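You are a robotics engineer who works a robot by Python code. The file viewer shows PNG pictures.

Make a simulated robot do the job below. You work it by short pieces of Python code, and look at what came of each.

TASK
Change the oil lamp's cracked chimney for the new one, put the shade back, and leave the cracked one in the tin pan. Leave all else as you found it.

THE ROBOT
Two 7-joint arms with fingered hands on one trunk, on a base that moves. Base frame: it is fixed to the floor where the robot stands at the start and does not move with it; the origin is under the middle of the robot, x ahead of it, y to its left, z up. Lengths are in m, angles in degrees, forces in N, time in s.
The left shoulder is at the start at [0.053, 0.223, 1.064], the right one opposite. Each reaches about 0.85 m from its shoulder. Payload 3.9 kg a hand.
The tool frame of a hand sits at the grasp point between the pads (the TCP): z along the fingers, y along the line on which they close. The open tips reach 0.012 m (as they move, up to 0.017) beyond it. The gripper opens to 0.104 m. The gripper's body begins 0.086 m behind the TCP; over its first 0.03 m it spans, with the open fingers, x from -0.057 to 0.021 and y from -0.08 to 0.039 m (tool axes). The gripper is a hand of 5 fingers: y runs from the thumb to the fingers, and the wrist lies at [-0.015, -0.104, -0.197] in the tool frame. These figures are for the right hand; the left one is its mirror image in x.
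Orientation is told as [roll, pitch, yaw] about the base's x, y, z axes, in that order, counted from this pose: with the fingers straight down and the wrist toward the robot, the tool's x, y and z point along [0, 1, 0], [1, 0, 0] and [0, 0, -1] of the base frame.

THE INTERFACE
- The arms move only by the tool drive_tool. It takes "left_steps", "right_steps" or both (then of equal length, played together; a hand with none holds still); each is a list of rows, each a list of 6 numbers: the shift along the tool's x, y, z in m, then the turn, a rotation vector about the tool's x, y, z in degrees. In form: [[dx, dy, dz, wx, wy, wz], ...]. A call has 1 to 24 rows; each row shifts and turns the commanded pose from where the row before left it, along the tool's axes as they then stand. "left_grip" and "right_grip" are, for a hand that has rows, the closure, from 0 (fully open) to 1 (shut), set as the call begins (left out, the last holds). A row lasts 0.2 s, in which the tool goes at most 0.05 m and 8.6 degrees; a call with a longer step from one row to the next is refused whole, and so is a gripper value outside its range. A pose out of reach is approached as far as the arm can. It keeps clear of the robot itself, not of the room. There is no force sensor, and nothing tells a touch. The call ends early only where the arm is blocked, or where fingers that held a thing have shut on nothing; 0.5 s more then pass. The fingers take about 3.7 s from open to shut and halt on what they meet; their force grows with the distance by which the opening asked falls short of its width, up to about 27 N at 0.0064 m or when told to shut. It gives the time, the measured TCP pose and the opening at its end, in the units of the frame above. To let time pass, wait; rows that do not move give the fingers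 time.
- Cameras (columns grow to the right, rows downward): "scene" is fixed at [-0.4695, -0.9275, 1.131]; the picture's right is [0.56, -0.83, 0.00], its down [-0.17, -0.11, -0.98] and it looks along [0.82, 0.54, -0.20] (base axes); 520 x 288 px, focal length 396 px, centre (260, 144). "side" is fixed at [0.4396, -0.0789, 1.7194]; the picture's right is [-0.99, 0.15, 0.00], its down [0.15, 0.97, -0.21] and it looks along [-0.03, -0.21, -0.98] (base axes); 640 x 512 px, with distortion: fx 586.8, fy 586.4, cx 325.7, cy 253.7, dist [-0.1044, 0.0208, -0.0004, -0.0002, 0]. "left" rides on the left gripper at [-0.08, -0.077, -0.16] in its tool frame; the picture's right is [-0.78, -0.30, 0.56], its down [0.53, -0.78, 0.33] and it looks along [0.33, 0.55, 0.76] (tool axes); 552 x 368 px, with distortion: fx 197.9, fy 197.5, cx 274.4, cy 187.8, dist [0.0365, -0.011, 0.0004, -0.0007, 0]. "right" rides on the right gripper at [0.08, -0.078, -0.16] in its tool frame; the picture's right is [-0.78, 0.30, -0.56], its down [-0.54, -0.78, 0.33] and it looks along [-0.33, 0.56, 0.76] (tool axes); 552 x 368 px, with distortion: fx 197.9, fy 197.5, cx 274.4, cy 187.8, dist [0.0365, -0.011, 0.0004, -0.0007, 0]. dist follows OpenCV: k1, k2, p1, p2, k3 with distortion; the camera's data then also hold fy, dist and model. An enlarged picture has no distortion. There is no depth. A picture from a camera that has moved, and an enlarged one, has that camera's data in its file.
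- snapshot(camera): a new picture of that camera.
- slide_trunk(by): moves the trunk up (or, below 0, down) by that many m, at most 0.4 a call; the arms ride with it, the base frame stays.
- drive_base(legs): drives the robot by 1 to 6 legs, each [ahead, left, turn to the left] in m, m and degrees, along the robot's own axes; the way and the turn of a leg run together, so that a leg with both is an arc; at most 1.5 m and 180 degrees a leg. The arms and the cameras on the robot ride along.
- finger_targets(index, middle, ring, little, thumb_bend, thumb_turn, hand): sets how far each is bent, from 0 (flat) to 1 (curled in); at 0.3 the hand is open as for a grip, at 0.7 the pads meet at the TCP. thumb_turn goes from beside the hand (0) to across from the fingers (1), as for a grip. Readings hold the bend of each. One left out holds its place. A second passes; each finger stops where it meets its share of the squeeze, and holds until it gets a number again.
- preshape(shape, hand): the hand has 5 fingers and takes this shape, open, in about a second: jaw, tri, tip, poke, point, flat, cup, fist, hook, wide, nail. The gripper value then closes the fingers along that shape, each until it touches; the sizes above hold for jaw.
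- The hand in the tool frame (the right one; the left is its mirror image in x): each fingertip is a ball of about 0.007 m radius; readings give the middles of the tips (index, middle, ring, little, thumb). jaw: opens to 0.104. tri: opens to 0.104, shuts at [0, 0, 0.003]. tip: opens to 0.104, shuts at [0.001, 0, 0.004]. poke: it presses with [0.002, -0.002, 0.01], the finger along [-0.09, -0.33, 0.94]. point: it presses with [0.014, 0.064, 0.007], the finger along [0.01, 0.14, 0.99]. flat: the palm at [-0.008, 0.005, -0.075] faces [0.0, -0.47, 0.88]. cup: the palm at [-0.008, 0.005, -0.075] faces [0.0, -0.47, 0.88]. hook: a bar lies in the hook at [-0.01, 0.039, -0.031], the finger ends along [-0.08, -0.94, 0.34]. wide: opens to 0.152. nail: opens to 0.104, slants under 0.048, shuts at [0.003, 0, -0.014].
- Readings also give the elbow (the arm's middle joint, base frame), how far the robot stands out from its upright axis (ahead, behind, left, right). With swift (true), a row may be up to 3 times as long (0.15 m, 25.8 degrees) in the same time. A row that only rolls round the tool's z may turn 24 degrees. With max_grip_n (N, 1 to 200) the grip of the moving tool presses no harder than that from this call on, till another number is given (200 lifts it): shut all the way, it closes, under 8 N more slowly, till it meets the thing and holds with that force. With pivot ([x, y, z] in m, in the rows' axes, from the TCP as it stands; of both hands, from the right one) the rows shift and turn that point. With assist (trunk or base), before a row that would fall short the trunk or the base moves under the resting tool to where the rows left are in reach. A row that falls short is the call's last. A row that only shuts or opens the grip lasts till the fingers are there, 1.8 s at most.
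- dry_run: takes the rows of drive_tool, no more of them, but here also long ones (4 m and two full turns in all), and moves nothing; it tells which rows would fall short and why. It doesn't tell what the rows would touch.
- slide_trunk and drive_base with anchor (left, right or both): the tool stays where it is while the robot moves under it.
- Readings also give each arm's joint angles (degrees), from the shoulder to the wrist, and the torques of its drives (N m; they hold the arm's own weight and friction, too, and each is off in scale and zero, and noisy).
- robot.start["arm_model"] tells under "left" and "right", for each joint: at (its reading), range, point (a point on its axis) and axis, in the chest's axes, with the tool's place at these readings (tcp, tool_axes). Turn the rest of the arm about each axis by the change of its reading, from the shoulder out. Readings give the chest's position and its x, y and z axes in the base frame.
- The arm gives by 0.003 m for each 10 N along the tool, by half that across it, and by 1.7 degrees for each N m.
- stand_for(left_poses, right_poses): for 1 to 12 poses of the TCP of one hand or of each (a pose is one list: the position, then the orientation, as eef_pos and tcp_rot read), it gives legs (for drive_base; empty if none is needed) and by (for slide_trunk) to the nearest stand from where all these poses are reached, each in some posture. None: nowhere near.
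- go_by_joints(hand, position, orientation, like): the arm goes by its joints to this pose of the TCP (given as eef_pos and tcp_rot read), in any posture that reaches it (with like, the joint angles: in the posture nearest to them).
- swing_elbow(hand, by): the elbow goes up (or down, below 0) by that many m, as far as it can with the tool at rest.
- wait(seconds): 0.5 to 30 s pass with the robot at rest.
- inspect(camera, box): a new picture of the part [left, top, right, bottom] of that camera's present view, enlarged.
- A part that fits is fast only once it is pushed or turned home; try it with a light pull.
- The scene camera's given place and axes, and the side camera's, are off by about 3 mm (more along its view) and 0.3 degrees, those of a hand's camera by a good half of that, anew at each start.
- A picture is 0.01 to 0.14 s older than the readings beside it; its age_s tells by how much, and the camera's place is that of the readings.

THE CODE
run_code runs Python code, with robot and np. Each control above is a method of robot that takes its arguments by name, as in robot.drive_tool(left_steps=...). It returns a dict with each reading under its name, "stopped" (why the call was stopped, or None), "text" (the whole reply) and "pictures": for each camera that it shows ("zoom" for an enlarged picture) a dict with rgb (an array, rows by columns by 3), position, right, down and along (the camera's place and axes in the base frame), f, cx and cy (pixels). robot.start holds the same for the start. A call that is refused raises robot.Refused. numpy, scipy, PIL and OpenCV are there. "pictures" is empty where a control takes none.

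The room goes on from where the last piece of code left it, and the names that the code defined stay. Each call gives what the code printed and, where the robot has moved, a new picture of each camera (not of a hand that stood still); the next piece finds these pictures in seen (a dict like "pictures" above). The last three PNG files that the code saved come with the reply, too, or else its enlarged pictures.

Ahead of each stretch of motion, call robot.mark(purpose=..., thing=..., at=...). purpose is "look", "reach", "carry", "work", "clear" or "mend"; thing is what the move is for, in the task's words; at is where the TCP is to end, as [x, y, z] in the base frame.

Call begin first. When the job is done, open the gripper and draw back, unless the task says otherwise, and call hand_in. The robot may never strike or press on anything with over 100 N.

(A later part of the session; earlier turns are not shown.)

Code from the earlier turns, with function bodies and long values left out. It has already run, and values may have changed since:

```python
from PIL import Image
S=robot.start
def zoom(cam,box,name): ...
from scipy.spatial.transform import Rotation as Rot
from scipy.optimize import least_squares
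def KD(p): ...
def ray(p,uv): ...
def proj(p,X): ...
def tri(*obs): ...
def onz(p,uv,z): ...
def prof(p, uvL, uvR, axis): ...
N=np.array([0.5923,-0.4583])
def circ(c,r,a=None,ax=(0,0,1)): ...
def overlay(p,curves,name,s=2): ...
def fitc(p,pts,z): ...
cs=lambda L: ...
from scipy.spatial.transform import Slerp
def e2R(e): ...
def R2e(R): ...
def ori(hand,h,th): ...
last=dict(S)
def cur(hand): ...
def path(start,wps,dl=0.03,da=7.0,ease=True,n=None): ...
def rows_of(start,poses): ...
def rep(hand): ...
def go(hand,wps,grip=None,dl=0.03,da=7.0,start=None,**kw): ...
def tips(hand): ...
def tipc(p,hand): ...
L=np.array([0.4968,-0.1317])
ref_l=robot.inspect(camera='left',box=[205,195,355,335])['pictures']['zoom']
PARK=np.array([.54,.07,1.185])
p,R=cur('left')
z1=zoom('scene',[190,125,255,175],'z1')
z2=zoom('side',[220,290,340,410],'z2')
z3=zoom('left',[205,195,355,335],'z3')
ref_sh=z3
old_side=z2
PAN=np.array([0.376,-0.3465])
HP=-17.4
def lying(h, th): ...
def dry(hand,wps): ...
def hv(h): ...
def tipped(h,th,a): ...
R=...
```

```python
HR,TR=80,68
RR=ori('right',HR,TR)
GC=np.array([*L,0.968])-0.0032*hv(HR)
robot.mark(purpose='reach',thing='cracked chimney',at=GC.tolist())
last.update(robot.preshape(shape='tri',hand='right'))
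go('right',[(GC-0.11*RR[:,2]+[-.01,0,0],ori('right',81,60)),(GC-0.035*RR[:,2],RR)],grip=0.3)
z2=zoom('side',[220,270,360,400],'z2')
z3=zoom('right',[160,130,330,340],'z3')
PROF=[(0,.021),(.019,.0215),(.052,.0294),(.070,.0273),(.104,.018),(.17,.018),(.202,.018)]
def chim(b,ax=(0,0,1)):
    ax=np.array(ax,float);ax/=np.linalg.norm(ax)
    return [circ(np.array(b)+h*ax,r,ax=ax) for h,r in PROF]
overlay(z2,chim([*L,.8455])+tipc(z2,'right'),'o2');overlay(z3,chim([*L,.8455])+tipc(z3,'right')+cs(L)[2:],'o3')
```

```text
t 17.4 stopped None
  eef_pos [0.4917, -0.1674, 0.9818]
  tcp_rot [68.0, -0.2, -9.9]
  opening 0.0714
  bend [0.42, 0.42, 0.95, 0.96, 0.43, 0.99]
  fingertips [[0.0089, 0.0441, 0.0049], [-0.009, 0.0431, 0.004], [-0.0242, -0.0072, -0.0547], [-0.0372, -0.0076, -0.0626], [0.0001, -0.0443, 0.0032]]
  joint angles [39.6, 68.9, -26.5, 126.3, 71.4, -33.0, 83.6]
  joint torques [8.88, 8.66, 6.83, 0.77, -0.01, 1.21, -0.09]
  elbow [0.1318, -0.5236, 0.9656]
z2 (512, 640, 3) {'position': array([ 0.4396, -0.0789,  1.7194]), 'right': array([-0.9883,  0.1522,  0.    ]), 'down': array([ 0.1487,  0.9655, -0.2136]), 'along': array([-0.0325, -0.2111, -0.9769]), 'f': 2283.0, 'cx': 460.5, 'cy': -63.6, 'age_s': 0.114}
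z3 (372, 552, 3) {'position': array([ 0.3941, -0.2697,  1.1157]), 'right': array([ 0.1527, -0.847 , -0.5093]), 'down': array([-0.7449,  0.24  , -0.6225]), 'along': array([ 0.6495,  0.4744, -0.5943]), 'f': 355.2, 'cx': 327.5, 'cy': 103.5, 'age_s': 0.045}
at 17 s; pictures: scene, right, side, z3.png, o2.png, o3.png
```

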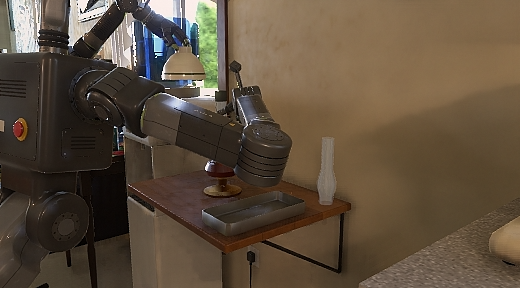

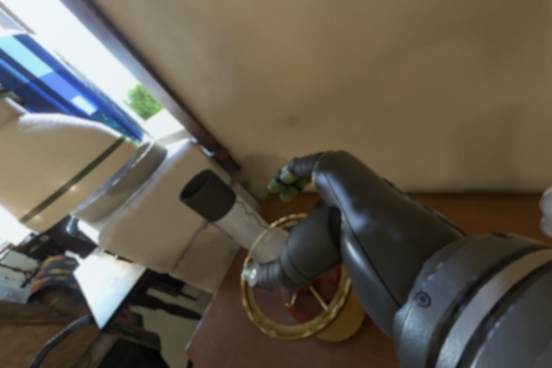

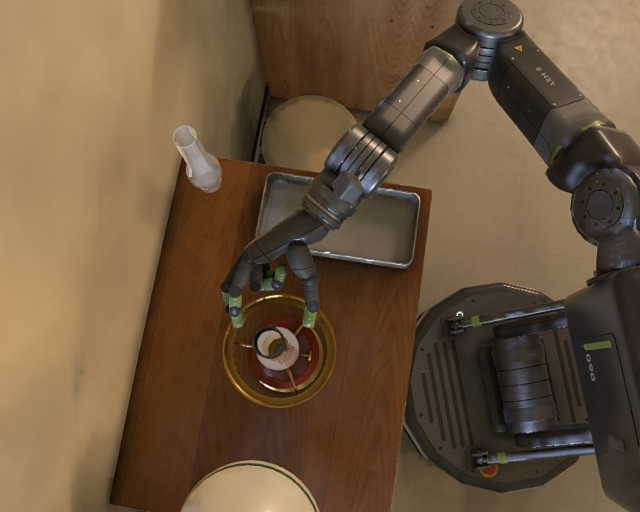

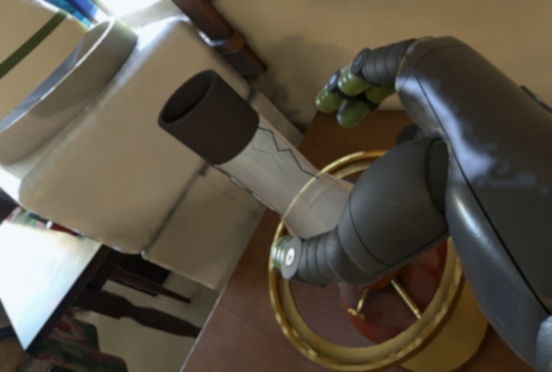

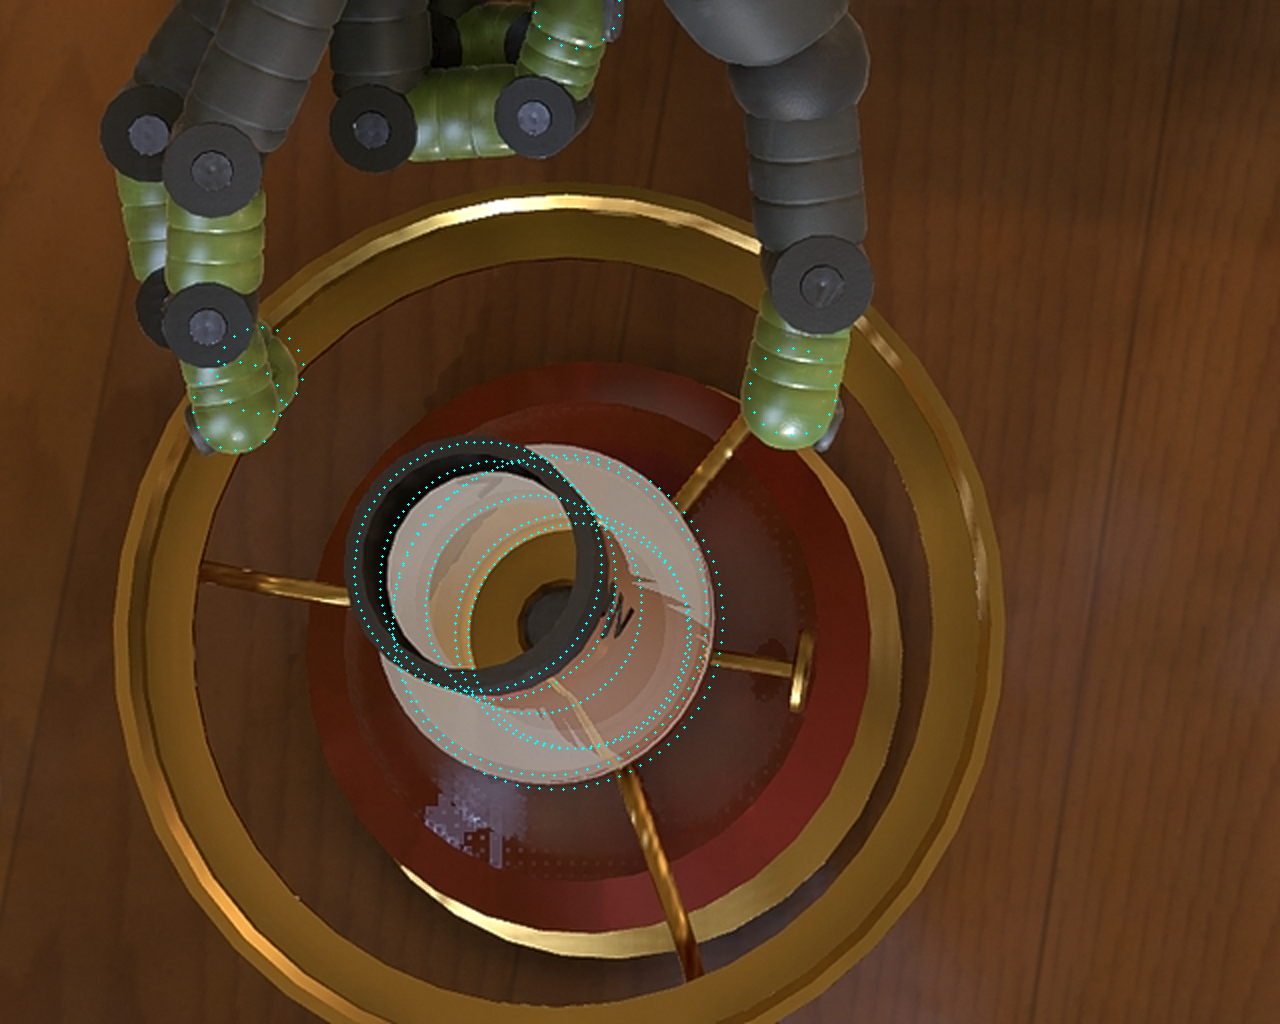

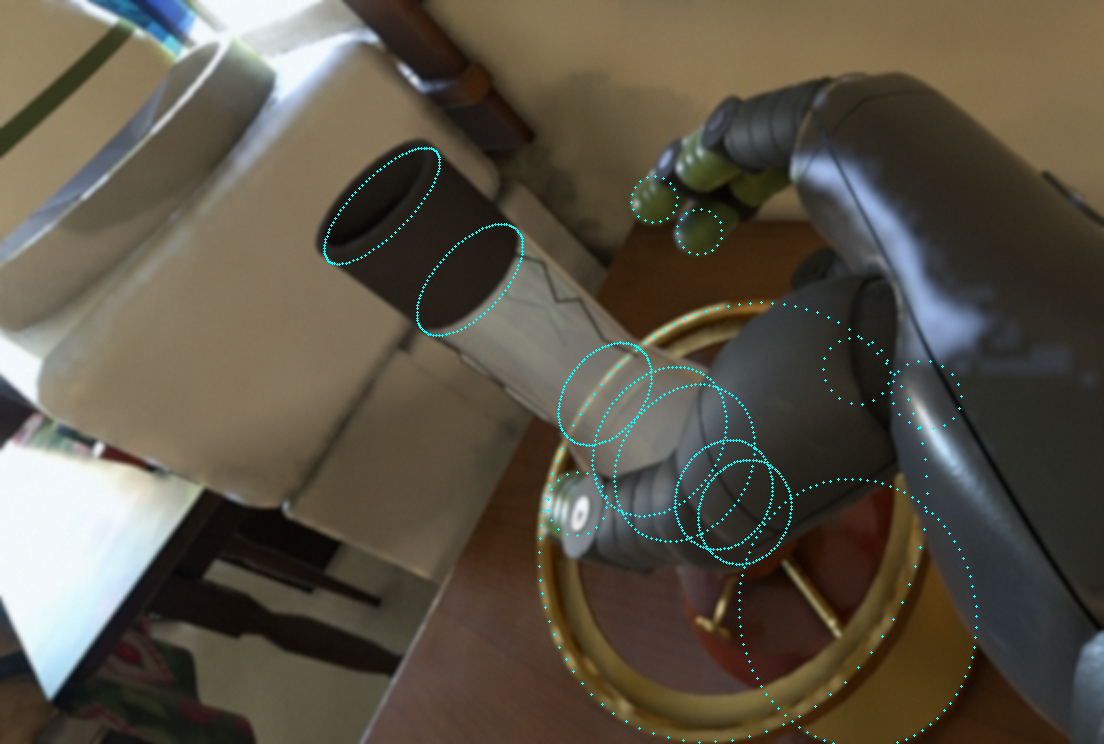

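```python
L=np.array([0.4973,-0.132])
GC=np.array([*L,0.970])-0.0025*hv(HR)
robot.mark(purpose='reach',thing='cracked chimney',at=GC.tolist())
go('right',[(GC,RR)],grip=0.45,dl=0.012)
r=robot.drive_tool(right_steps=[[0]*6],right_grip=1.0,max_grip_n=9);last.update(r);rep('right')
print(GC,tips('right'))
z2=zoom('side',[220,270,360,400],'z2')
z3=zoom('right',[160,130,330,340],'z3')
z1=zoom('left',[335,255,440,335],'z1')
```

```text
t 19.4 stopped None
  eef_pos [0.4958, -0.133, 0.9723]
  tcp_rot [67.9, -0.2, -9.9]
  opening 0.0562
  bend [0.48, 0.48, 0.95, 0.96, 0.5, 1.0]
  fingertips [[0.0091, 0.0352, 0.0044], [-0.0083, 0.0345, 0.0035], [-0.0242, -0.0072, -0.0547], [-0.0359, -0.0079, -0.0621], [0.0001, -0.0364, 0.0037]]
  joint angles [41.6, 60.9, -28.8, 127.4, 60.8, -38.6, 89.7]
  joint torques [10.56, 6.96, 6.88, 2.04, -0.27, 1.01, 0.01]
  elbow [0.16, -0.5066, 0.9334]
t 21.4 stopped None
  eef_pos [0.4958, -0.1331, 0.9723]
  tcp_rot [67.9, -0.2, -9.9]
  opening 0.0303
  bend [0.61, 0.6, 0.98, 0.99, 0.56, 1.0]
  fingertips [[0.0087, 0.0184, 0.0038], [-0.008, 0.0207, 0.0045], [-0.0251, -0.0063, -0.0609], [-0.0365, -0.0071, -0.0661], [-0.0003, -0.0246, 0.0031]]
  joint angles [41.6, 60.9, -28.8, 127.4, 60.8, -38.7, 89.7]
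  joint torques [10.38, 6.81, 6.82, 1.97, -0.16, 1.19, -0.04]
  elbow [0.16, -0.5066, 0.9334]
[ 0.4969 -0.1345  0.97  ] [[ 0.5151 -0.1296  0.979 ]
 [ 0.5164 -0.1355  0.9633]
 [ 0.4783 -0.1969  0.9719]
 [ 0.4759 -0.2057  0.9633]
 [ 0.472  -0.1262  0.9708]]
z2 (512, 640, 3) {'position': array([ 0.4396, -0.0789,  1.7194]), 'right': array([-0.9883,  0.1522,  0.    ]), 'down': array([ 0.1487,  0.9655, -0.2136]), 'along': array([-0.0325, -0.2111, -0.9769]), 'f': 2283.0, 'cx': 460.5, 'cy': -63.6, 'age_s': 0.061}
z3 (372, 552, 3) {'position': array([ 0.3978, -0.2354,  1.1061]), 'right': array([ 0.1519, -0.8481, -0.5076]), 'down': array([-0.7443,  0.2397, -0.6233]), 'along': array([ 0.6503,  0.4725, -0.5948]), 'f': 355.2, 'cx': 327.5, 'cy': 103.5, 'age_s': 0.024}
z1 (372, 552, 3) {'position': array([0.4572, 0.0861, 1.3614]), 'right': array([-0.1274, -0.9918,  0.0071]), 'down': array([-0.8068,  0.0995, -0.5824]), 'along': array([ 0.577 , -0.0799, -0.8128]), 'f': 934.5, 'cx': -248.0, 'cy': -311.2, 'age_s': 0.031}
at 21 s; pictures: scene, right, side, z2.png, z3.png, z1.png
```

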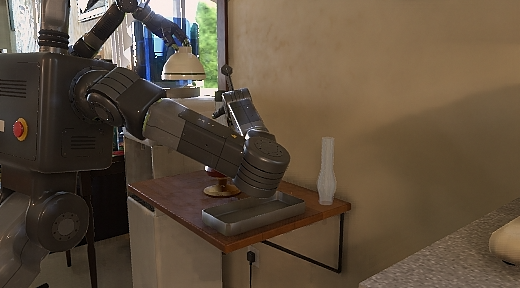

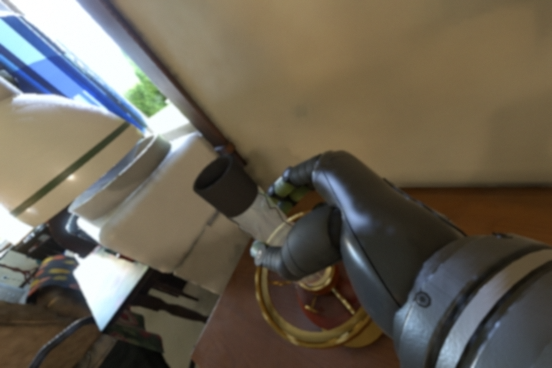

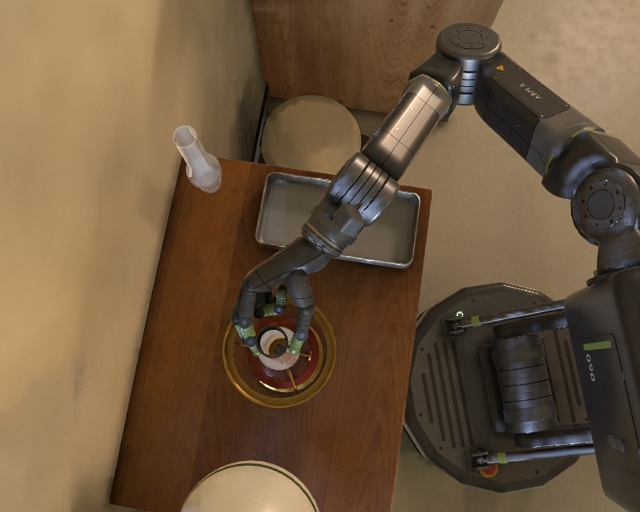

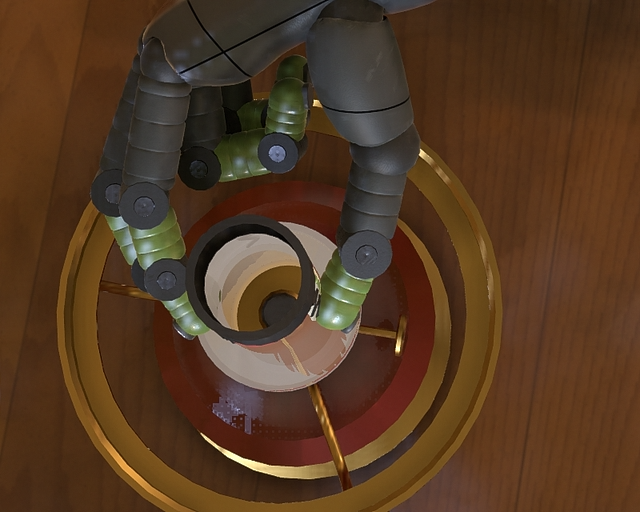

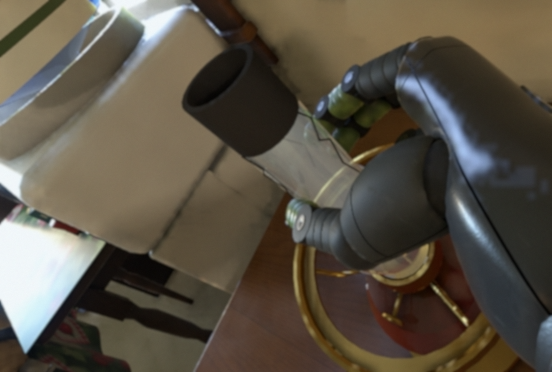

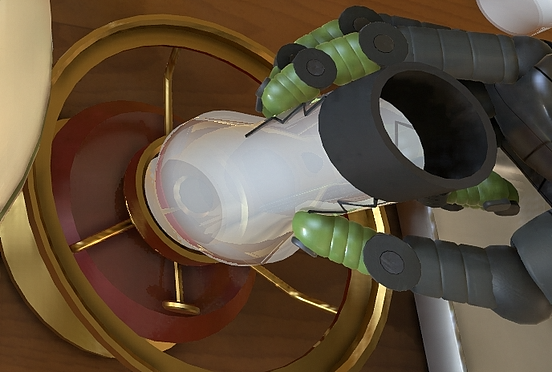

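```python
GCm=cur('right')
HQ=HP+180
GP=np.array([*PAN,.742])+.025*hv(HQ)
robot.mark(purpose='carry',thing='cracked chimney',at=GP.tolist())
p,R=GCm
go('right',[(p+[.0015,0,.015],R),(p+[.002,0,.06],R)],dl=0.011)
z2=zoom('side',[220,270,360,400],'z2')
z3=zoom('right',[160,130,330,340],'z3');old_inhand=z3
z1=zoom('left',[335,255,440,335],'z1')
```

```text
t 23.3 stopped None
  eef_pos [0.4966, -0.132, 1.0328]
  tcp_rot [67.9, -0.2, -9.9]
  opening 0.0289
  bend [0.6, 0.6, 1.0, 1.0, 0.57, 1.0]
  fingertips [[0.0087, 0.0184, 0.0038], [-0.0098, 0.0199, 0.0034], [-0.0256, -0.0044, -0.0648], [-0.036, -0.0053, -0.0695], [-0.0001, -0.0249, 0.003]]
  joint angles [52.0, 59.9, -27.2, 127.3, 67.2, -47.5, 91.3]
  joint torques [10.6, 6.4, 7.24, 0.93, -0.3, 1.2, 0.05]
  elbow [0.1843, -0.5038, 0.9506]
z2 (512, 640, 3) {'position': array([ 0.4396, -0.0789,  1.7194]), 'right': array([-0.9883,  0.1522,  0.    ]), 'down': array([ 0.1487,  0.9655, -0.2136]), 'along': array([-0.0325, -0.2111, -0.9769]), 'f': 2283.0, 'cx': 460.5, 'cy': -63.6, 'age_s': 0.084}
z3 (372, 552, 3) {'position': array([ 0.3993, -0.2362,  1.1674]), 'right': array([ 0.1515, -0.8475, -0.5087]), 'down': array([-0.7432,  0.2416, -0.624 ]), 'along': array([ 0.6518,  0.4726, -0.5932]), 'f': 355.2, 'cx': 327.5, 'cy': 103.5, 'age_s': 0.047}
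z1 (372, 552, 3) {'position': array([0.4572, 0.0861, 1.3614]), 'right': array([-0.1274, -0.9918,  0.007 ]), 'down': array([-0.8068,  0.0996, -0.5824]), 'along': array([ 0.577 , -0.0799, -0.8129]), 'f': 934.5, 'cx': -248.0, 'cy': -311.2, 'age_s': 0.054}
at 23 s; pictures: scene, right, side, z2.png, z3.png, z1.png
```

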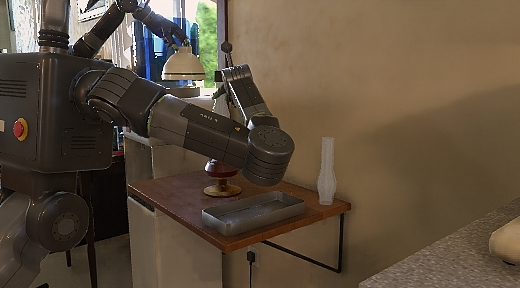

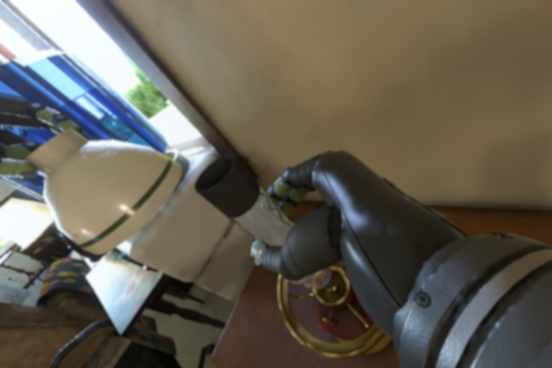

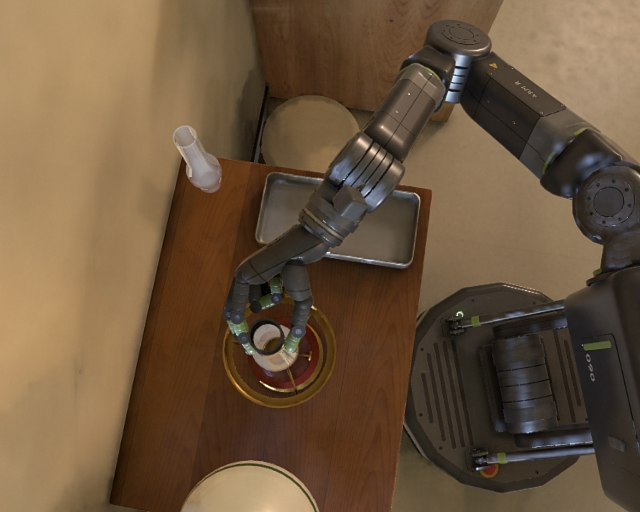

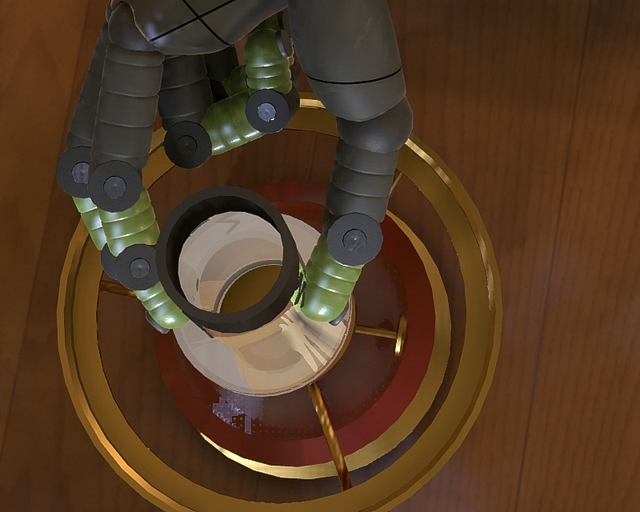

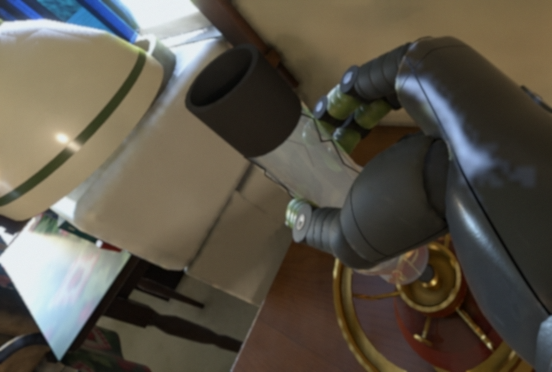

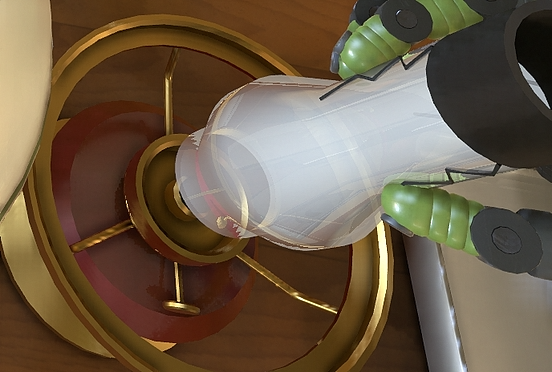

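```python
uC=RR.T@np.array([0,0,1.]);bC=GCm[1].T@(np.array([*L,.8465])-GCm[0])
RP=tipped(HQ,TR,92)
st=cur('right')
sl=Slerp([0,1],Rot.from_matrix([st[1],RP]))
wps=[([.455,-.23,1.03],sl(.2).as_matrix()),([.385,-.32,.95],sl(.68).as_matrix()),(GP+[0,0,.11],sl(.97).as_matrix()),(GP+[0,0,.045],RP)]
ps=path(st,wps,.028,6.5)
for p,R in ps:
    b=p+R@bC;print(p,b,round(np.linalg.norm(b[:2]-L),3),round(np.linalg.norm(b[:2]-N),3))
t=robot.dry_run(right_steps=rows_of(st,ps))['text'];print(len(ps),t)
if t.startswith('every'):
    robot.mark(purpose='carry',thing='cracked chimney',at=GP.tolist())
    go('right',wps,dl=.028,da=6.5)
    z1=zoom('scene',[190,170,315,245],'z1')
    z2=zoom('side',[240,155,440,285],'z2')
    z3=zoom('side',[235,305,325,395],'z3')
```

```text
[ 0.4912 -0.1461  1.0327] [ 0.4954 -0.1493  0.907 ] 0.017 0.324
[ 0.4812 -0.1717  1.0324] [ 0.4908 -0.1828  0.9074] 0.051 0.294
[ 0.4709 -0.1971  1.0317] [ 0.4867 -0.2165  0.9084] 0.085 0.264
[ 0.4602 -0.2205  1.0306] [ 0.4833 -0.2484  0.9101] 0.117 0.237
[ 0.4505 -0.2374  1.0291] [ 0.4813 -0.2732  0.9125] 0.142 0.216
[ 0.4414 -0.2519  1.0252] [ 0.4801 -0.2948  0.9134] 0.164 0.198
[ 0.4327 -0.265   1.019 ] [ 0.4794 -0.3141  0.913 ] 0.183 0.183
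[ 0.4244 -0.2768  1.0109] [ 0.4793 -0.3312  0.9116] 0.2 0.17
[ 0.4165 -0.2874  1.0013] [ 0.4793 -0.3459  0.9094] 0.215 0.159
[ 0.4088 -0.2969  0.9905] [ 0.4796 -0.3584  0.9067] 0.227 0.151
[ 0.4014 -0.3051  0.9789] [ 0.4798 -0.3686  0.9036] 0.237 0.144
[ 0.3943 -0.3123  0.9666] [ 0.4799 -0.3765  0.9005] 0.245 0.139
[ 0.3873 -0.3183  0.9541] [ 0.4797 -0.3821  0.8975] 0.251 0.136
[ 0.3803 -0.3232  0.9415] [ 0.4791 -0.3855  0.8946] 0.254 0.135
[ 0.3735 -0.3275  0.9285] [ 0.4779 -0.3871  0.8915] 0.256 0.135
[ 0.3667 -0.3314  0.9142] [ 0.4762 -0.3872  0.887 ] 0.256 0.136
[ 0.3603 -0.3349  0.8977] [ 0.474  -0.3858  0.8802] 0.255 0.139
[ 0.3545 -0.3379  0.876 ] [ 0.4717 -0.3829  0.8681] 0.252 0.142
[ 0.3521 -0.339   0.8488] [ 0.4713 -0.3794  0.8471] 0.249 0.144
[ 0.3521 -0.339   0.8213] [ 0.4721 -0.3771  0.8227] 0.246 0.145
[ 0.3521 -0.339   0.798 ] [ 0.4724 -0.376   0.8006] 0.245 0.145
[ 0.3521 -0.339   0.787 ] [ 0.4724 -0.3758  0.7898] 0.245 0.146
22 every row is in reach
right fingertips at the last pose, as now bent (base frame): [[0.35, -0.319, 0.779], [0.366, -0.323, 0.786], [0.346, -0.343, 0.856], [0.354, -0.347, 0.865], [0.344, -0.363, 0.783]]
t 28.1 stopped None
  eef_pos [0.3518, -0.3379, 0.7868]
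  tcp_rot [-24.1, -0.1, 72.6]
  opening 0.0279
  bend [0.61, 0.6, 1.0, 1.0, 0.57, 1.0]
  fingertips [[0.0087, 0.0184, 0.0038], [-0.0098, 0.0199, 0.0034], [-0.0246, -0.0038, -0.0662], [-0.036, -0.0053, -0.0695], [0.0007, -0.0239, 0.0039]]
  joint angles [39.7, 105.1, -60.7, 131.8, 104.3, -18.9, -67.5]
  joint torques [3.84, 9.73, 6.24, 0.02, 0.14, 0.78, 0.07]
  elbow [0.0271, -0.5428, 1.126]
z1 (288, 520, 3) {'position': array([-0.4695, -0.9275,  1.131 ]), 'right': array([ 0.555 , -0.8318,  0.    ]), 'down': array([-0.1655, -0.1104, -0.98  ]), 'along': array([ 0.8152,  0.5439, -0.1989]), 'f': 1519.2, 'cx': 288.8, 'cy': -99.8, 'age_s': 0.107}
z2 (512, 640, 3) {'position': array([ 0.4396, -0.0789,  1.7194]), 'right': array([-0.9883,  0.1522,  0.    ]), 'down': array([ 0.1487,  0.9655, -0.2136]), 'along': array([-0.0325, -0.2111, -0.9769]), 'f': 1865.9, 'cx': 273.9, 'cy': 364.1, 'age_s': 0.116}
z3 (512, 640, 3) {'position': array([ 0.4396, -0.0789,  1.7194]), 'right': array([-0.9883,  0.1522,  0.    ]), 'down': array([ 0.1487,  0.9655, -0.2136]), 'along': array([-0.0325, -0.2111, -0.9769]), 'f': 3290.2, 'cx': 578.3, 'cy': -288.1, 'age_s': 0.116}
at 28 s; pictures: scene, right, side, z1.png, z2.png, z3.png
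```

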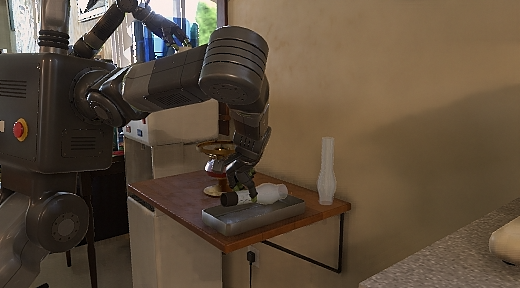

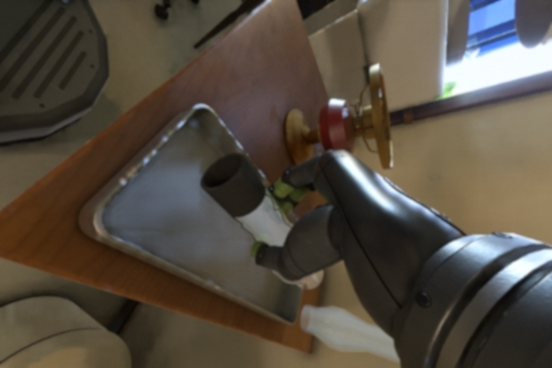

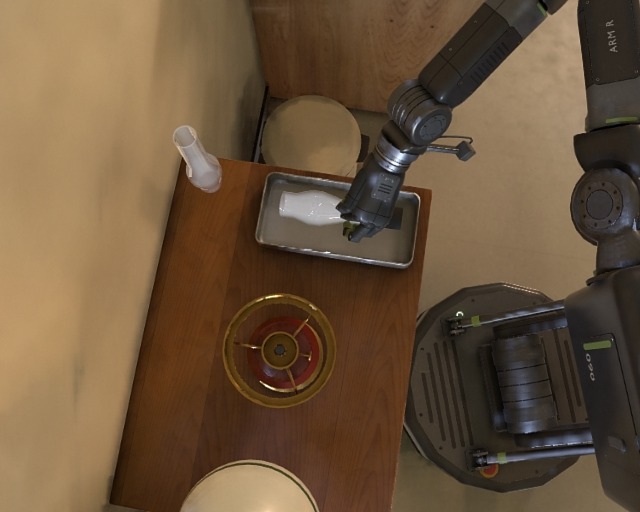

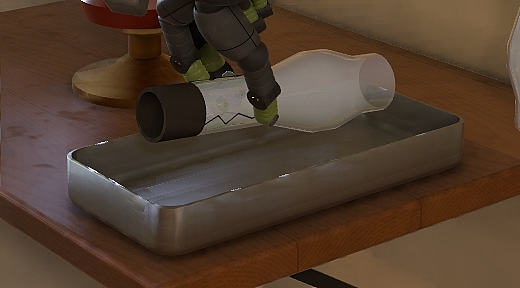

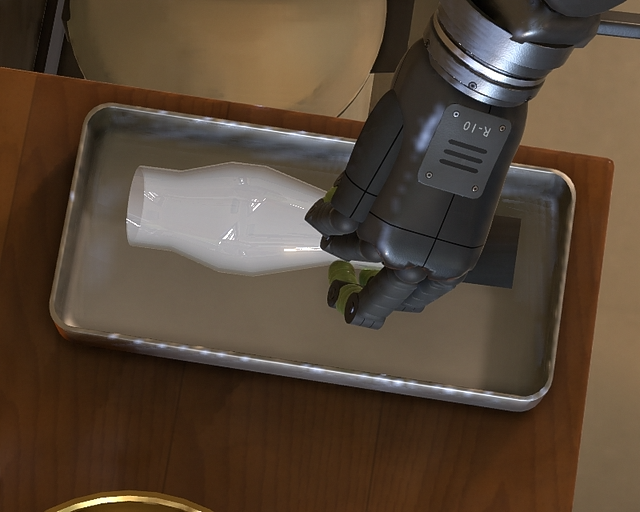

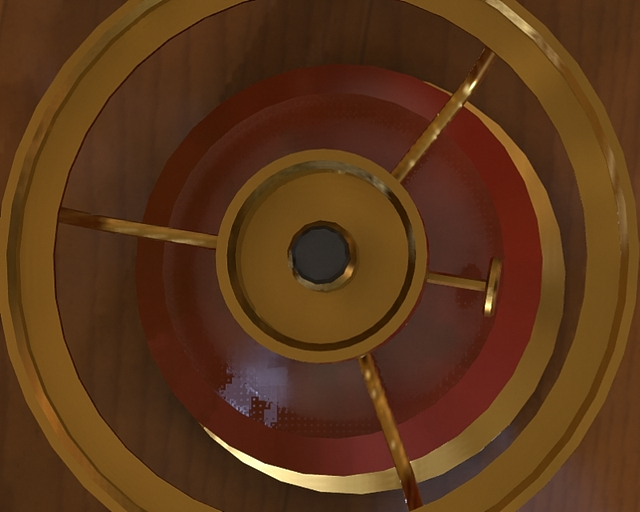

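```python
gal_side=z3
b,e=tri((z1,(377,82)),(z2,(134,207)));t,e2=tri((z1,(150,116)),(z2,(517,254)))
print(b,e,t,e2,np.linalg.norm(t-b))
u=(t-b)/np.linalg.norm(t-b);print('tilt',np.degrees(np.arcsin(u[2])),'bulge low',(b+.052*u)[2]-.0294,'top low',t[2]-.0185)
print('gallery',fitc(gal_side,[(216,255),(321,149),(427,256),(322,363)],.864),fitc(gal_side,[(228,255),(321,161),(415,256),(322,350)],.864))
print('ring',fitc(old_side,[(79,257),(318,14),(558,258),(318,500)],.876))
gal_left=zoom('left',[335,255,440,335],'z1')
gal_scene=zoom('scene',[208,140,238,165],'z2')
z3=zoom('left',[205,195,355,335],'z3')
Image.fromarray(np.hstack([ref_sh['rgb'],z3['rgb']])).save('z3.png')
```

```text
[ 0.4688 -0.3797  0.7722] [0.0008, 0.0008] [ 0.2762 -0.3186  0.7905] [0.0007, 0.0007] 0.2028587042583372
tilt 5.179740094627912 bulge low 0.7474554786162632 top low 0.7719750669694198
gallery (array([ 0.4981, -0.1326,  0.0271]), np.float64(0.0)) (array([ 0.4981, -0.1327,  0.024 ]), np.float64(0.0))
ring (array([ 0.4981, -0.1329,  0.081 ]), np.float64(0.0001))
z1 (372, 552, 3) {'position': array([0.4594, 0.0874, 1.3622]), 'right': array([-0.1266, -0.9919,  0.0036]), 'down': array([-0.8061,  0.1007, -0.5832]), 'along': array([ 0.5781, -0.0767, -0.8123]), 'f': 934.5, 'cx': -248.0, 'cy': -311.2, 'age_s': 0.053}
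z2 (288, 520, 3) {'position': array([-0.4695, -0.9275,  1.131 ]), 'right': array([ 0.555 , -0.8318,  0.    ]), 'down': array([-0.1655, -0.1104, -0.98  ]), 'along': array([ 0.8152,  0.5439, -0.1989]), 'f': 4557.7, 'cx': 686.2, 'cy': 46.1, 'age_s': 0.107}
z3 (372, 552, 3) {'position': array([0.4594, 0.0874, 1.3622]), 'right': array([-0.1266, -0.9919,  0.0036]), 'down': array([-0.8061,  0.1007, -0.5832]), 'along': array([ 0.5781, -0.0767, -0.8123]), 'f': 534.3, 'cx': 260.8, 'cy': -19.4, 'age_s': 0.053}
at 28 s; pictures: z1.png, z2.png, z3.png
```

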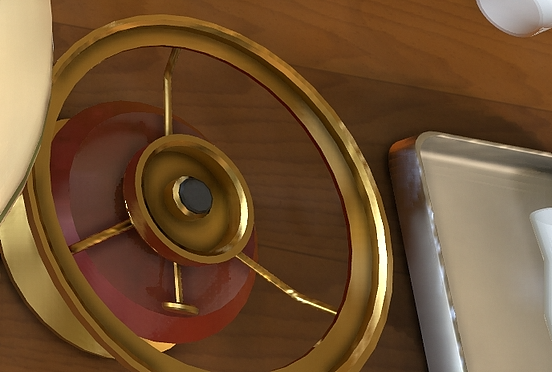

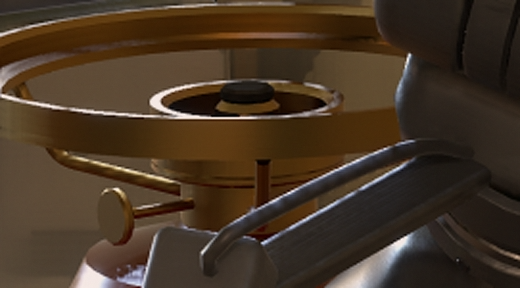

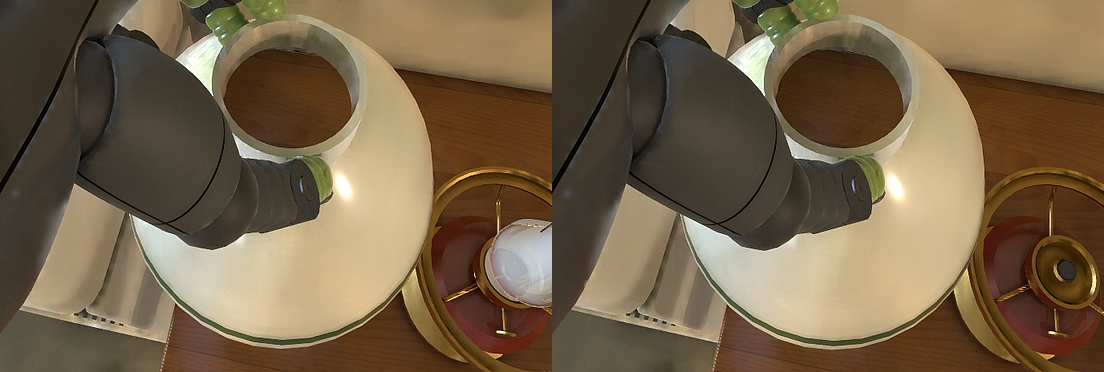

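```python
GP=np.array([.355,-.337,.746])
robot.mark(purpose='carry',thing='cracked chimney',at=GP.tolist())
go('right',[(GP,tipped(HQ,TR,99))],dl=.008,da=2)
z1=zoom('scene',[190,170,315,245],'z1')
z2=zoom('side',[240,155,440,285],'z2')
z3=zoom('right',[160,130,330,340],'z3')
```

```text
t 29.7 stopped None
  eef_pos [0.354, -0.3384, 0.7477]
  tcp_rot [-31.0, -0.2, 72.3]
  opening 0.0281
  bend [0.61, 0.61, 1.0, 1.0, 0.57, 1.0]
  fingertips [[0.0087, 0.0179, 0.0038], [-0.0095, 0.0195, 0.0035], [-0.0246, -0.0038, -0.0662], [-0.036, -0.0053, -0.0695], [0.0016, -0.025, 0.0035]]
  joint angles [39.1, 101.0, -70.1, 131.3, 65.4, -7.9, -40.4]
  joint torques [3.33, 9.24, 4.1, 1.15, 0.11, 0.56, 0.11]
  elbow [0.0354, -0.5463, 1.107]
z1 (288, 520, 3) {'position': array([-0.4695, -0.9275,  1.131 ]), 'right': array([ 0.555 , -0.8318,  0.    ]), 'down': array([-0.1655, -0.1104, -0.98  ]), 'along': array([ 0.8152,  0.5439, -0.1989]), 'f': 1519.2, 'cx': 288.8, 'cy': -99.8, 'age_s': 0.096}
z2 (512, 640, 3) {'position': array([ 0.4396, -0.0789,  1.7194]), 'right': array([-0.9883,  0.1522,  0.    ]), 'down': array([ 0.1487,  0.9655, -0.2136]), 'along': array([-0.0325, -0.2111, -0.9769]), 'f': 1865.9, 'cx': 273.9, 'cy': 364.1, 'age_s': 0.104}
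z3 (372, 552, 3) {'position': array([ 0.1875, -0.3674,  0.8442]), 'right': array([0.4497, 0.1657, 0.8777]), 'down': array([ 0.3648, -0.931 , -0.0111]), 'along': array([ 0.8153,  0.3252, -0.4791]), 'f': 355.2, 'cx': 327.5, 'cy': 103.5, 'age_s': 0.035}
at 30 s; pictures: scene, right, side, z1.png, z2.png, z3.png
```

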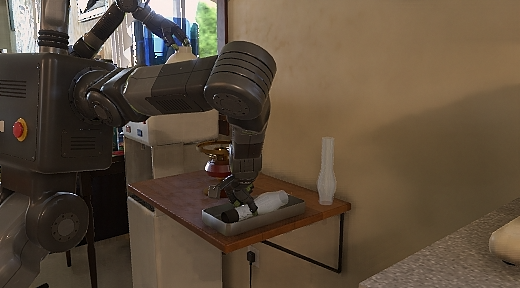

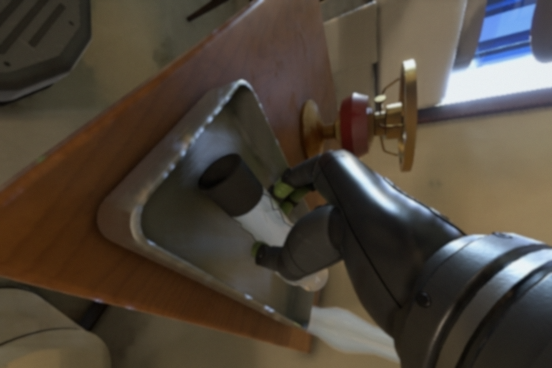

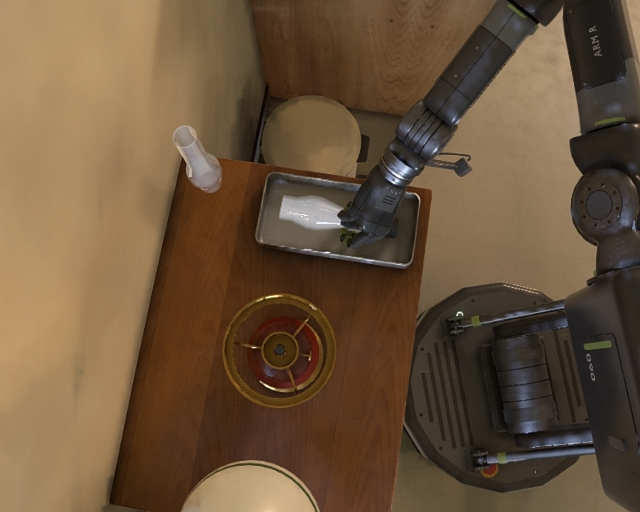

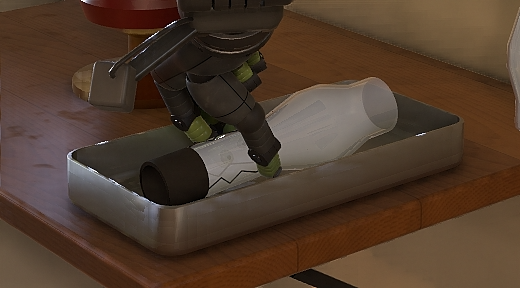

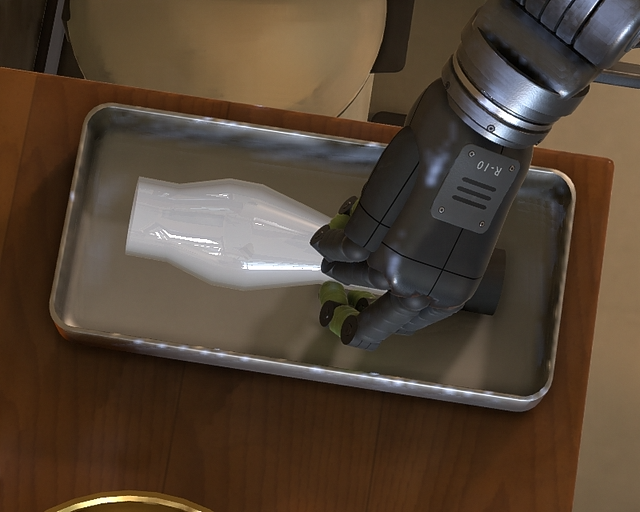

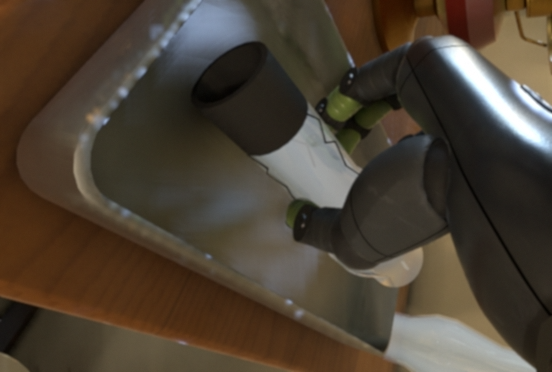

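```python
b,e=tri((z1,(380,104)),(z2,(133,216)));t,e2=tri((z1,(154,186)),(z2,(501,284)),(z3,(229,73)))
print(b,e,t,e2,np.linalg.norm(t-b))
u=(t-b)/np.linalg.norm(t-b);print('tilt',np.degrees(np.arcsin(u[2])),'bulge low',(b+.052*u)[2]-.0294,'top low',t[2]-.0185)
HN=20;RN=ori('right',HN,TR)
N=np.array([.5922,-.4582])
GN=np.array([*N,.848])-.0025*hv(HN)+.0025*RN[:,1]
st=cur('right');sl=Slerp([0,1],Rot.from_matrix([st[1],RN]))
print(np.degrees(Rot.from_matrix(RN@st[1].T).magnitude()))
wpsN=[(st[0]+[-.003,0,.06],sl(.03).as_matrix()),([.40,-.39,.89],sl(.35).as_matrix()),([.48,-.46,.895],sl(.82).as_matrix()),(GN-.075*RN[:,2],sl(.98).as_matrix()),(GN-.04*RN[:,2],RN)]
ps=path(st,wpsN,.035,8.2)
for p,R in ps: print(p,'wrist',p+R@[-.015,-.104,-.197],'cam',p+R@[.08,-.078,-.16])
print(len(ps));print(robot.dry_run(right_steps=rows_of(st,ps)[:24])['text'])
print(dry('right',wpsN+[(GN,RN),(GN+[-.01,0,.06],RN),([.52,-.3,1.03],ori('right',55,TR)),([*L,1.04],RR),([*L,.975],RR)]))
```

```text
[ 0.4708 -0.3808  0.7544] [0.0013, 0.0013] [ 0.2802 -0.3167  0.7407] [0.0018, 0.0019, 0.0014] 0.20161789482873782
tilt -3.9041504187192713 bulge low 0.7214879840453763 top low 0.7222008664729007
155.62788764674875
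[ 0.3525 -0.3384  0.7669] wrist [ 0.2356 -0.4121  0.9422] cam [ 0.1846 -0.3666  0.8623]
[ 0.351  -0.3384  0.8019] wrist [ 0.2319 -0.4152  0.9744] cam [ 0.1824 -0.365   0.8963]
[ 0.3545 -0.3422  0.8328] wrist [ 0.2292 -0.4261  0.9974] cam [ 0.184  -0.3645  0.9251]
[ 0.362  -0.3504  0.8522] wrist [ 0.2293 -0.4405  1.0074] cam [ 0.19   -0.3674  0.9428]
[ 0.3706 -0.3597  0.8664] wrist [ 0.2299 -0.4542  1.0117] cam [ 0.1975 -0.3711  0.9558]
[ 0.3797 -0.3692  0.8772] wrist [ 0.2306 -0.4663  1.0121] cam [ 0.206 -0.375  0.966]
[ 0.3888 -0.3787  0.885 ] wrist [ 0.2313 -0.4765  1.0095] cam [ 0.215  -0.3788  0.9739]
[ 0.3977 -0.3877  0.8895] wrist [ 0.2317 -0.4842  1.0035] cam [ 0.2244 -0.3821  0.9792]
[ 0.4061 -0.3959  0.8908] wrist [ 0.2318 -0.4892  0.9947] cam [ 0.2338 -0.3848  0.9818]
[ 0.4142 -0.4039  0.8918] wrist [ 0.232  -0.4921  0.9859] cam [ 0.2434 -0.3876  0.9847]
[ 0.4222 -0.4117  0.8926] wrist [ 0.2326 -0.4932  0.9778] cam [ 0.2533 -0.3906  0.9881]
[ 0.4303 -0.4194  0.8933] wrist [ 0.2339 -0.4926  0.9703] cam [ 0.2637 -0.394   0.9918]
[ 0.4387 -0.4271  0.8939] wrist [ 0.2363 -0.4906  0.9638] cam [ 0.2748 -0.398   0.9958]
[ 0.4474 -0.4348  0.8944] wrist [ 0.24   -0.4873  0.9583] cam [ 0.2865 -0.4027  1.0001]
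[ 0.4567 -0.4426  0.8947] wrist [ 0.2453 -0.483   0.9539] cam [ 0.2991 -0.4081  1.0045]
[ 0.4668 -0.4505  0.8949] wrist [ 0.2524 -0.4781  0.9508] cam [ 0.3126 -0.4144  1.009 ]
[ 0.4778 -0.4584  0.895 ] wrist [ 0.2616 -0.4728  0.9491] cam [ 0.3272 -0.4216  1.0135]
[ 0.4888 -0.4672  0.8934] wrist [ 0.2721 -0.4681  0.9472] cam [ 0.3418 -0.4304  1.0164]
[ 0.5004 -0.4766  0.8883] wrist [ 0.2843 -0.4641  0.9432] cam [ 0.3569 -0.4407  1.0157]
[ 0.5179 -0.4845  0.8794] wrist [ 0.3037 -0.4589  0.937 ] cam [ 0.3779 -0.4503  1.0111]
[ 0.544  -0.4795  0.8681] wrist [ 0.3312 -0.4474  0.9276] cam [ 0.4058 -0.4465  1.0018]
[ 0.5559 -0.4741  0.863 ] wrist [ 0.3434 -0.4408  0.9229] cam [ 0.4179 -0.4413  0.9971]
22
every row is in reach
right fingertips at the last pose, as now bent (base frame): [[0.57, -0.488, 0.867], [0.563, -0.492, 0.85], [0.489, -0.494, 0.862], [0.481, -0.495, 0.852], [0.551, -0.449, 0.86]]
right hand would fall short: row 7 (row 7: joint 5 at its end (1 is at the shoulder); short by 0.056 m and 0.0 degrees; another posture of the arm rea
at 30 s; pictures: scene, side
```

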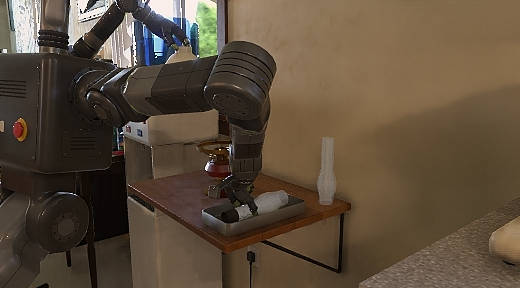

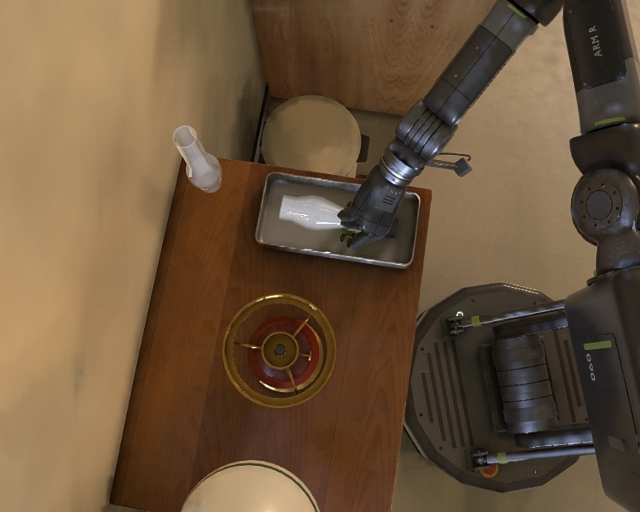

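```python
AM=S['arm_model']
def fk(hand,q):
    m=AM[hand];R=np.eye(3);t=np.zeros(3);pts=[]
    for i in range(7):
        a=np.array(m['axis'][i]);p=np.array(m['point'][i]);pts.append(R@p+t)
        Q=Rot.from_rotvec(a/np.linalg.norm(a)*np.radians(q[i]-m['at'][i])).as_matrix()
        t=t+R@(p-Q@p);R=R@Q
    C=np.array(last['chest axes']).T;c=np.array(last['chest position'])
    return c+C@(R@m['tcp']+t),C@R@np.array(m['tool_axes']).T,c+np.array(pts)@C.T
def ik(hand,p,R,q0,w=.0003):
    lo,hi=np.array(AM[hand]['range']).T
    def f(q):
        a,B,_=fk(hand,q);return np.r_[(a-p)*5,Rot.from_matrix(B@R.T).as_rotvec(),w*(q-q0)]
    return least_squares(f,np.clip(q0,lo+.01,hi-.01),bounds=(lo,hi)).x
def sim(hand,ps):
    q=np.array(last[hand+'_joint angles'])
    for p,R in ps:
        q=ik(hand,p,R,q);print(q.round(0),fk(hand,q)[2][3].round(2))
tail=[(GN,RN),(GN+[-.01,0,.06],RN),([.52,-.3,1.03],ori('right',55,TR)),([*L,1.04],RR),([*L,.975],RR)]
sim('right',ps[1::2]+tail)
for mid in [tipped(110,TR,50),ori('right',70,30),ori('right',80,15),ori('right',60,40)]:
  for pm in ([.42,-.38,.90],[.46,-.36,.92],[.44,-.43,.90]):
    w=[(st[0]+[-.003,0,.06],st[1]),(pm,mid),(GN-.075*RN[:,2],RN)]
    print(np.degrees([Rot.from_matrix(mid@st[1].T).magnitude(),Rot.from_matrix(mid@RN.T).magnitude()]).round(),pm,dry('right',w+tail))
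```

```text
[ 50. 108. -73. 135.  97. -12. -63.] [ 0.   -0.54  1.13]
[ 70. 112. -82. 133. 122. -17. -73.] [-0.04 -0.53  1.12]
[ 81. 113. -89. 129. 136. -18. -73.] [-0.05 -0.53  1.1 ]
[ 88. 114. -96. 126. 146. -15. -70.] [-0.06 -0.53  1.08]
[  97.  113. -105.  124.  154.   -9.  -67.] [-0.06 -0.53  1.06]
[ 106.  114. -114.  122.  160.   -2.  -62.] [-0.06 -0.53  1.04]
[ 114.  113. -122.  122.  164.    6.  -54.] [-0.05 -0.53  1.02]
[ 119.  111. -128.  121.  164.   16.  -40.] [-0.04 -0.53  1.02]
[ 117.  105. -128.  120.  164.   27.  -22.] [-0.01 -0.54  1.03]
[  93.   95. -111.  116.  164.   38.    1.] [ 0.04 -0.55  1.06]
[ 125.   84. -147.  111.  164.   44.   13.] [ 0.1  -0.55  1.07]
[ 120.   73. -147.  105.  164.   47.   22.] [ 0.16 -0.53  1.09]
[ 129.   81. -147.  110.  164.   44.   14.] [ 0.12 -0.54  1.08]
[  7. 119. -12. 126. 164.  15.  25.] [ 0.08 -0.51  1.22]
[-21. 122.  24. 127. 158.   9.  29.] [ 0.16 -0.49  1.21]
[-37. 118.  30. 127. 149.  14.  28.] [ 0.18 -0.5   1.17]
[ 70. 100.] [0.42, -0.38, 0.9] right hand would fall short: row 5 (row 5: joint 5 at its end (1 is at the shoulder); short by 0.057 m and 0.0 degrees; another posture of the arm rea
[ 70. 100.] [0.46, -0.36, 0.92] every row is in reach
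[ 70. 100.] [0.44, -0.43, 0.9] right hand would fall short: row 5 (row 5: joint 5 at its end (1 is at the shoulder); short by 0.058 m and 0.0 degrees; another posture of the arm rea
[107.  62.] [0.42, -0.38, 0.9] right hand would fall short: row 5 (row 5: joint 5 at its end (1 is at the shoulder); short by 0.06 m and 0.0 degrees; another posture of the arm reac
[107.  62.] [0.46, -0.36, 0.92] right hand would fall short: row 5 (row 5: joint 5 at its end (1 is at the shoulder); short by 0.059 m and 0.0 degrees; another posture of the arm rea
[107.  62.] [0.44, -0.43, 0.9] right hand would fall short: row 5 (row 5: joint 5 at its end (1 is at the shoulder); short by 0.06 m and 0.0 degrees; another posture of the arm reac
[92. 78.] [0.42, -0.38, 0.9] right hand would fall short: row 5 (row 5: joint 5 at its end (1 is at the shoulder); short by 0.06 m and 0.0 degrees; another posture of the arm reac
[92. 78.] [0.46, -0.36, 0.92] right hand would fall short: row 5 (row 5: joint 5 at its end (1 is at the shoulder); short by 0.059 m and 0.0 degrees; another posture of the arm rea
[92. 78.] [0.44, -0.43, 0.9] right hand would fall short: row 5 (row 5: joint 5 at its end (1 is at the shoulder); short by 0.057 m and 0.0 degrees; another posture of the arm rea
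[118.  48.] [0.42, -0.38, 0.9] right hand would fall short: row 5 (row 5: joint 5 at its end (1 is at the shoulder); short by 0.061 m and 0.0 degrees; another posture of the arm rea
[118.  48.] [0.46, -0.36, 0.92] right hand would fall short: row 5 (row 5: joint 5 at its end (1 is at the shoulder); short by 0.061 m and 0.0 degrees; another posture of the arm rea
[118.  48.] [0.44, -0.43, 0.9] right hand would fall short: row 5 (row 5: joint 5 at its end (1 is at the shoulder); short by 0.061 m and 0.0 degrees; another posture of the arm rea
at 30 s; pictures: scene, side
```

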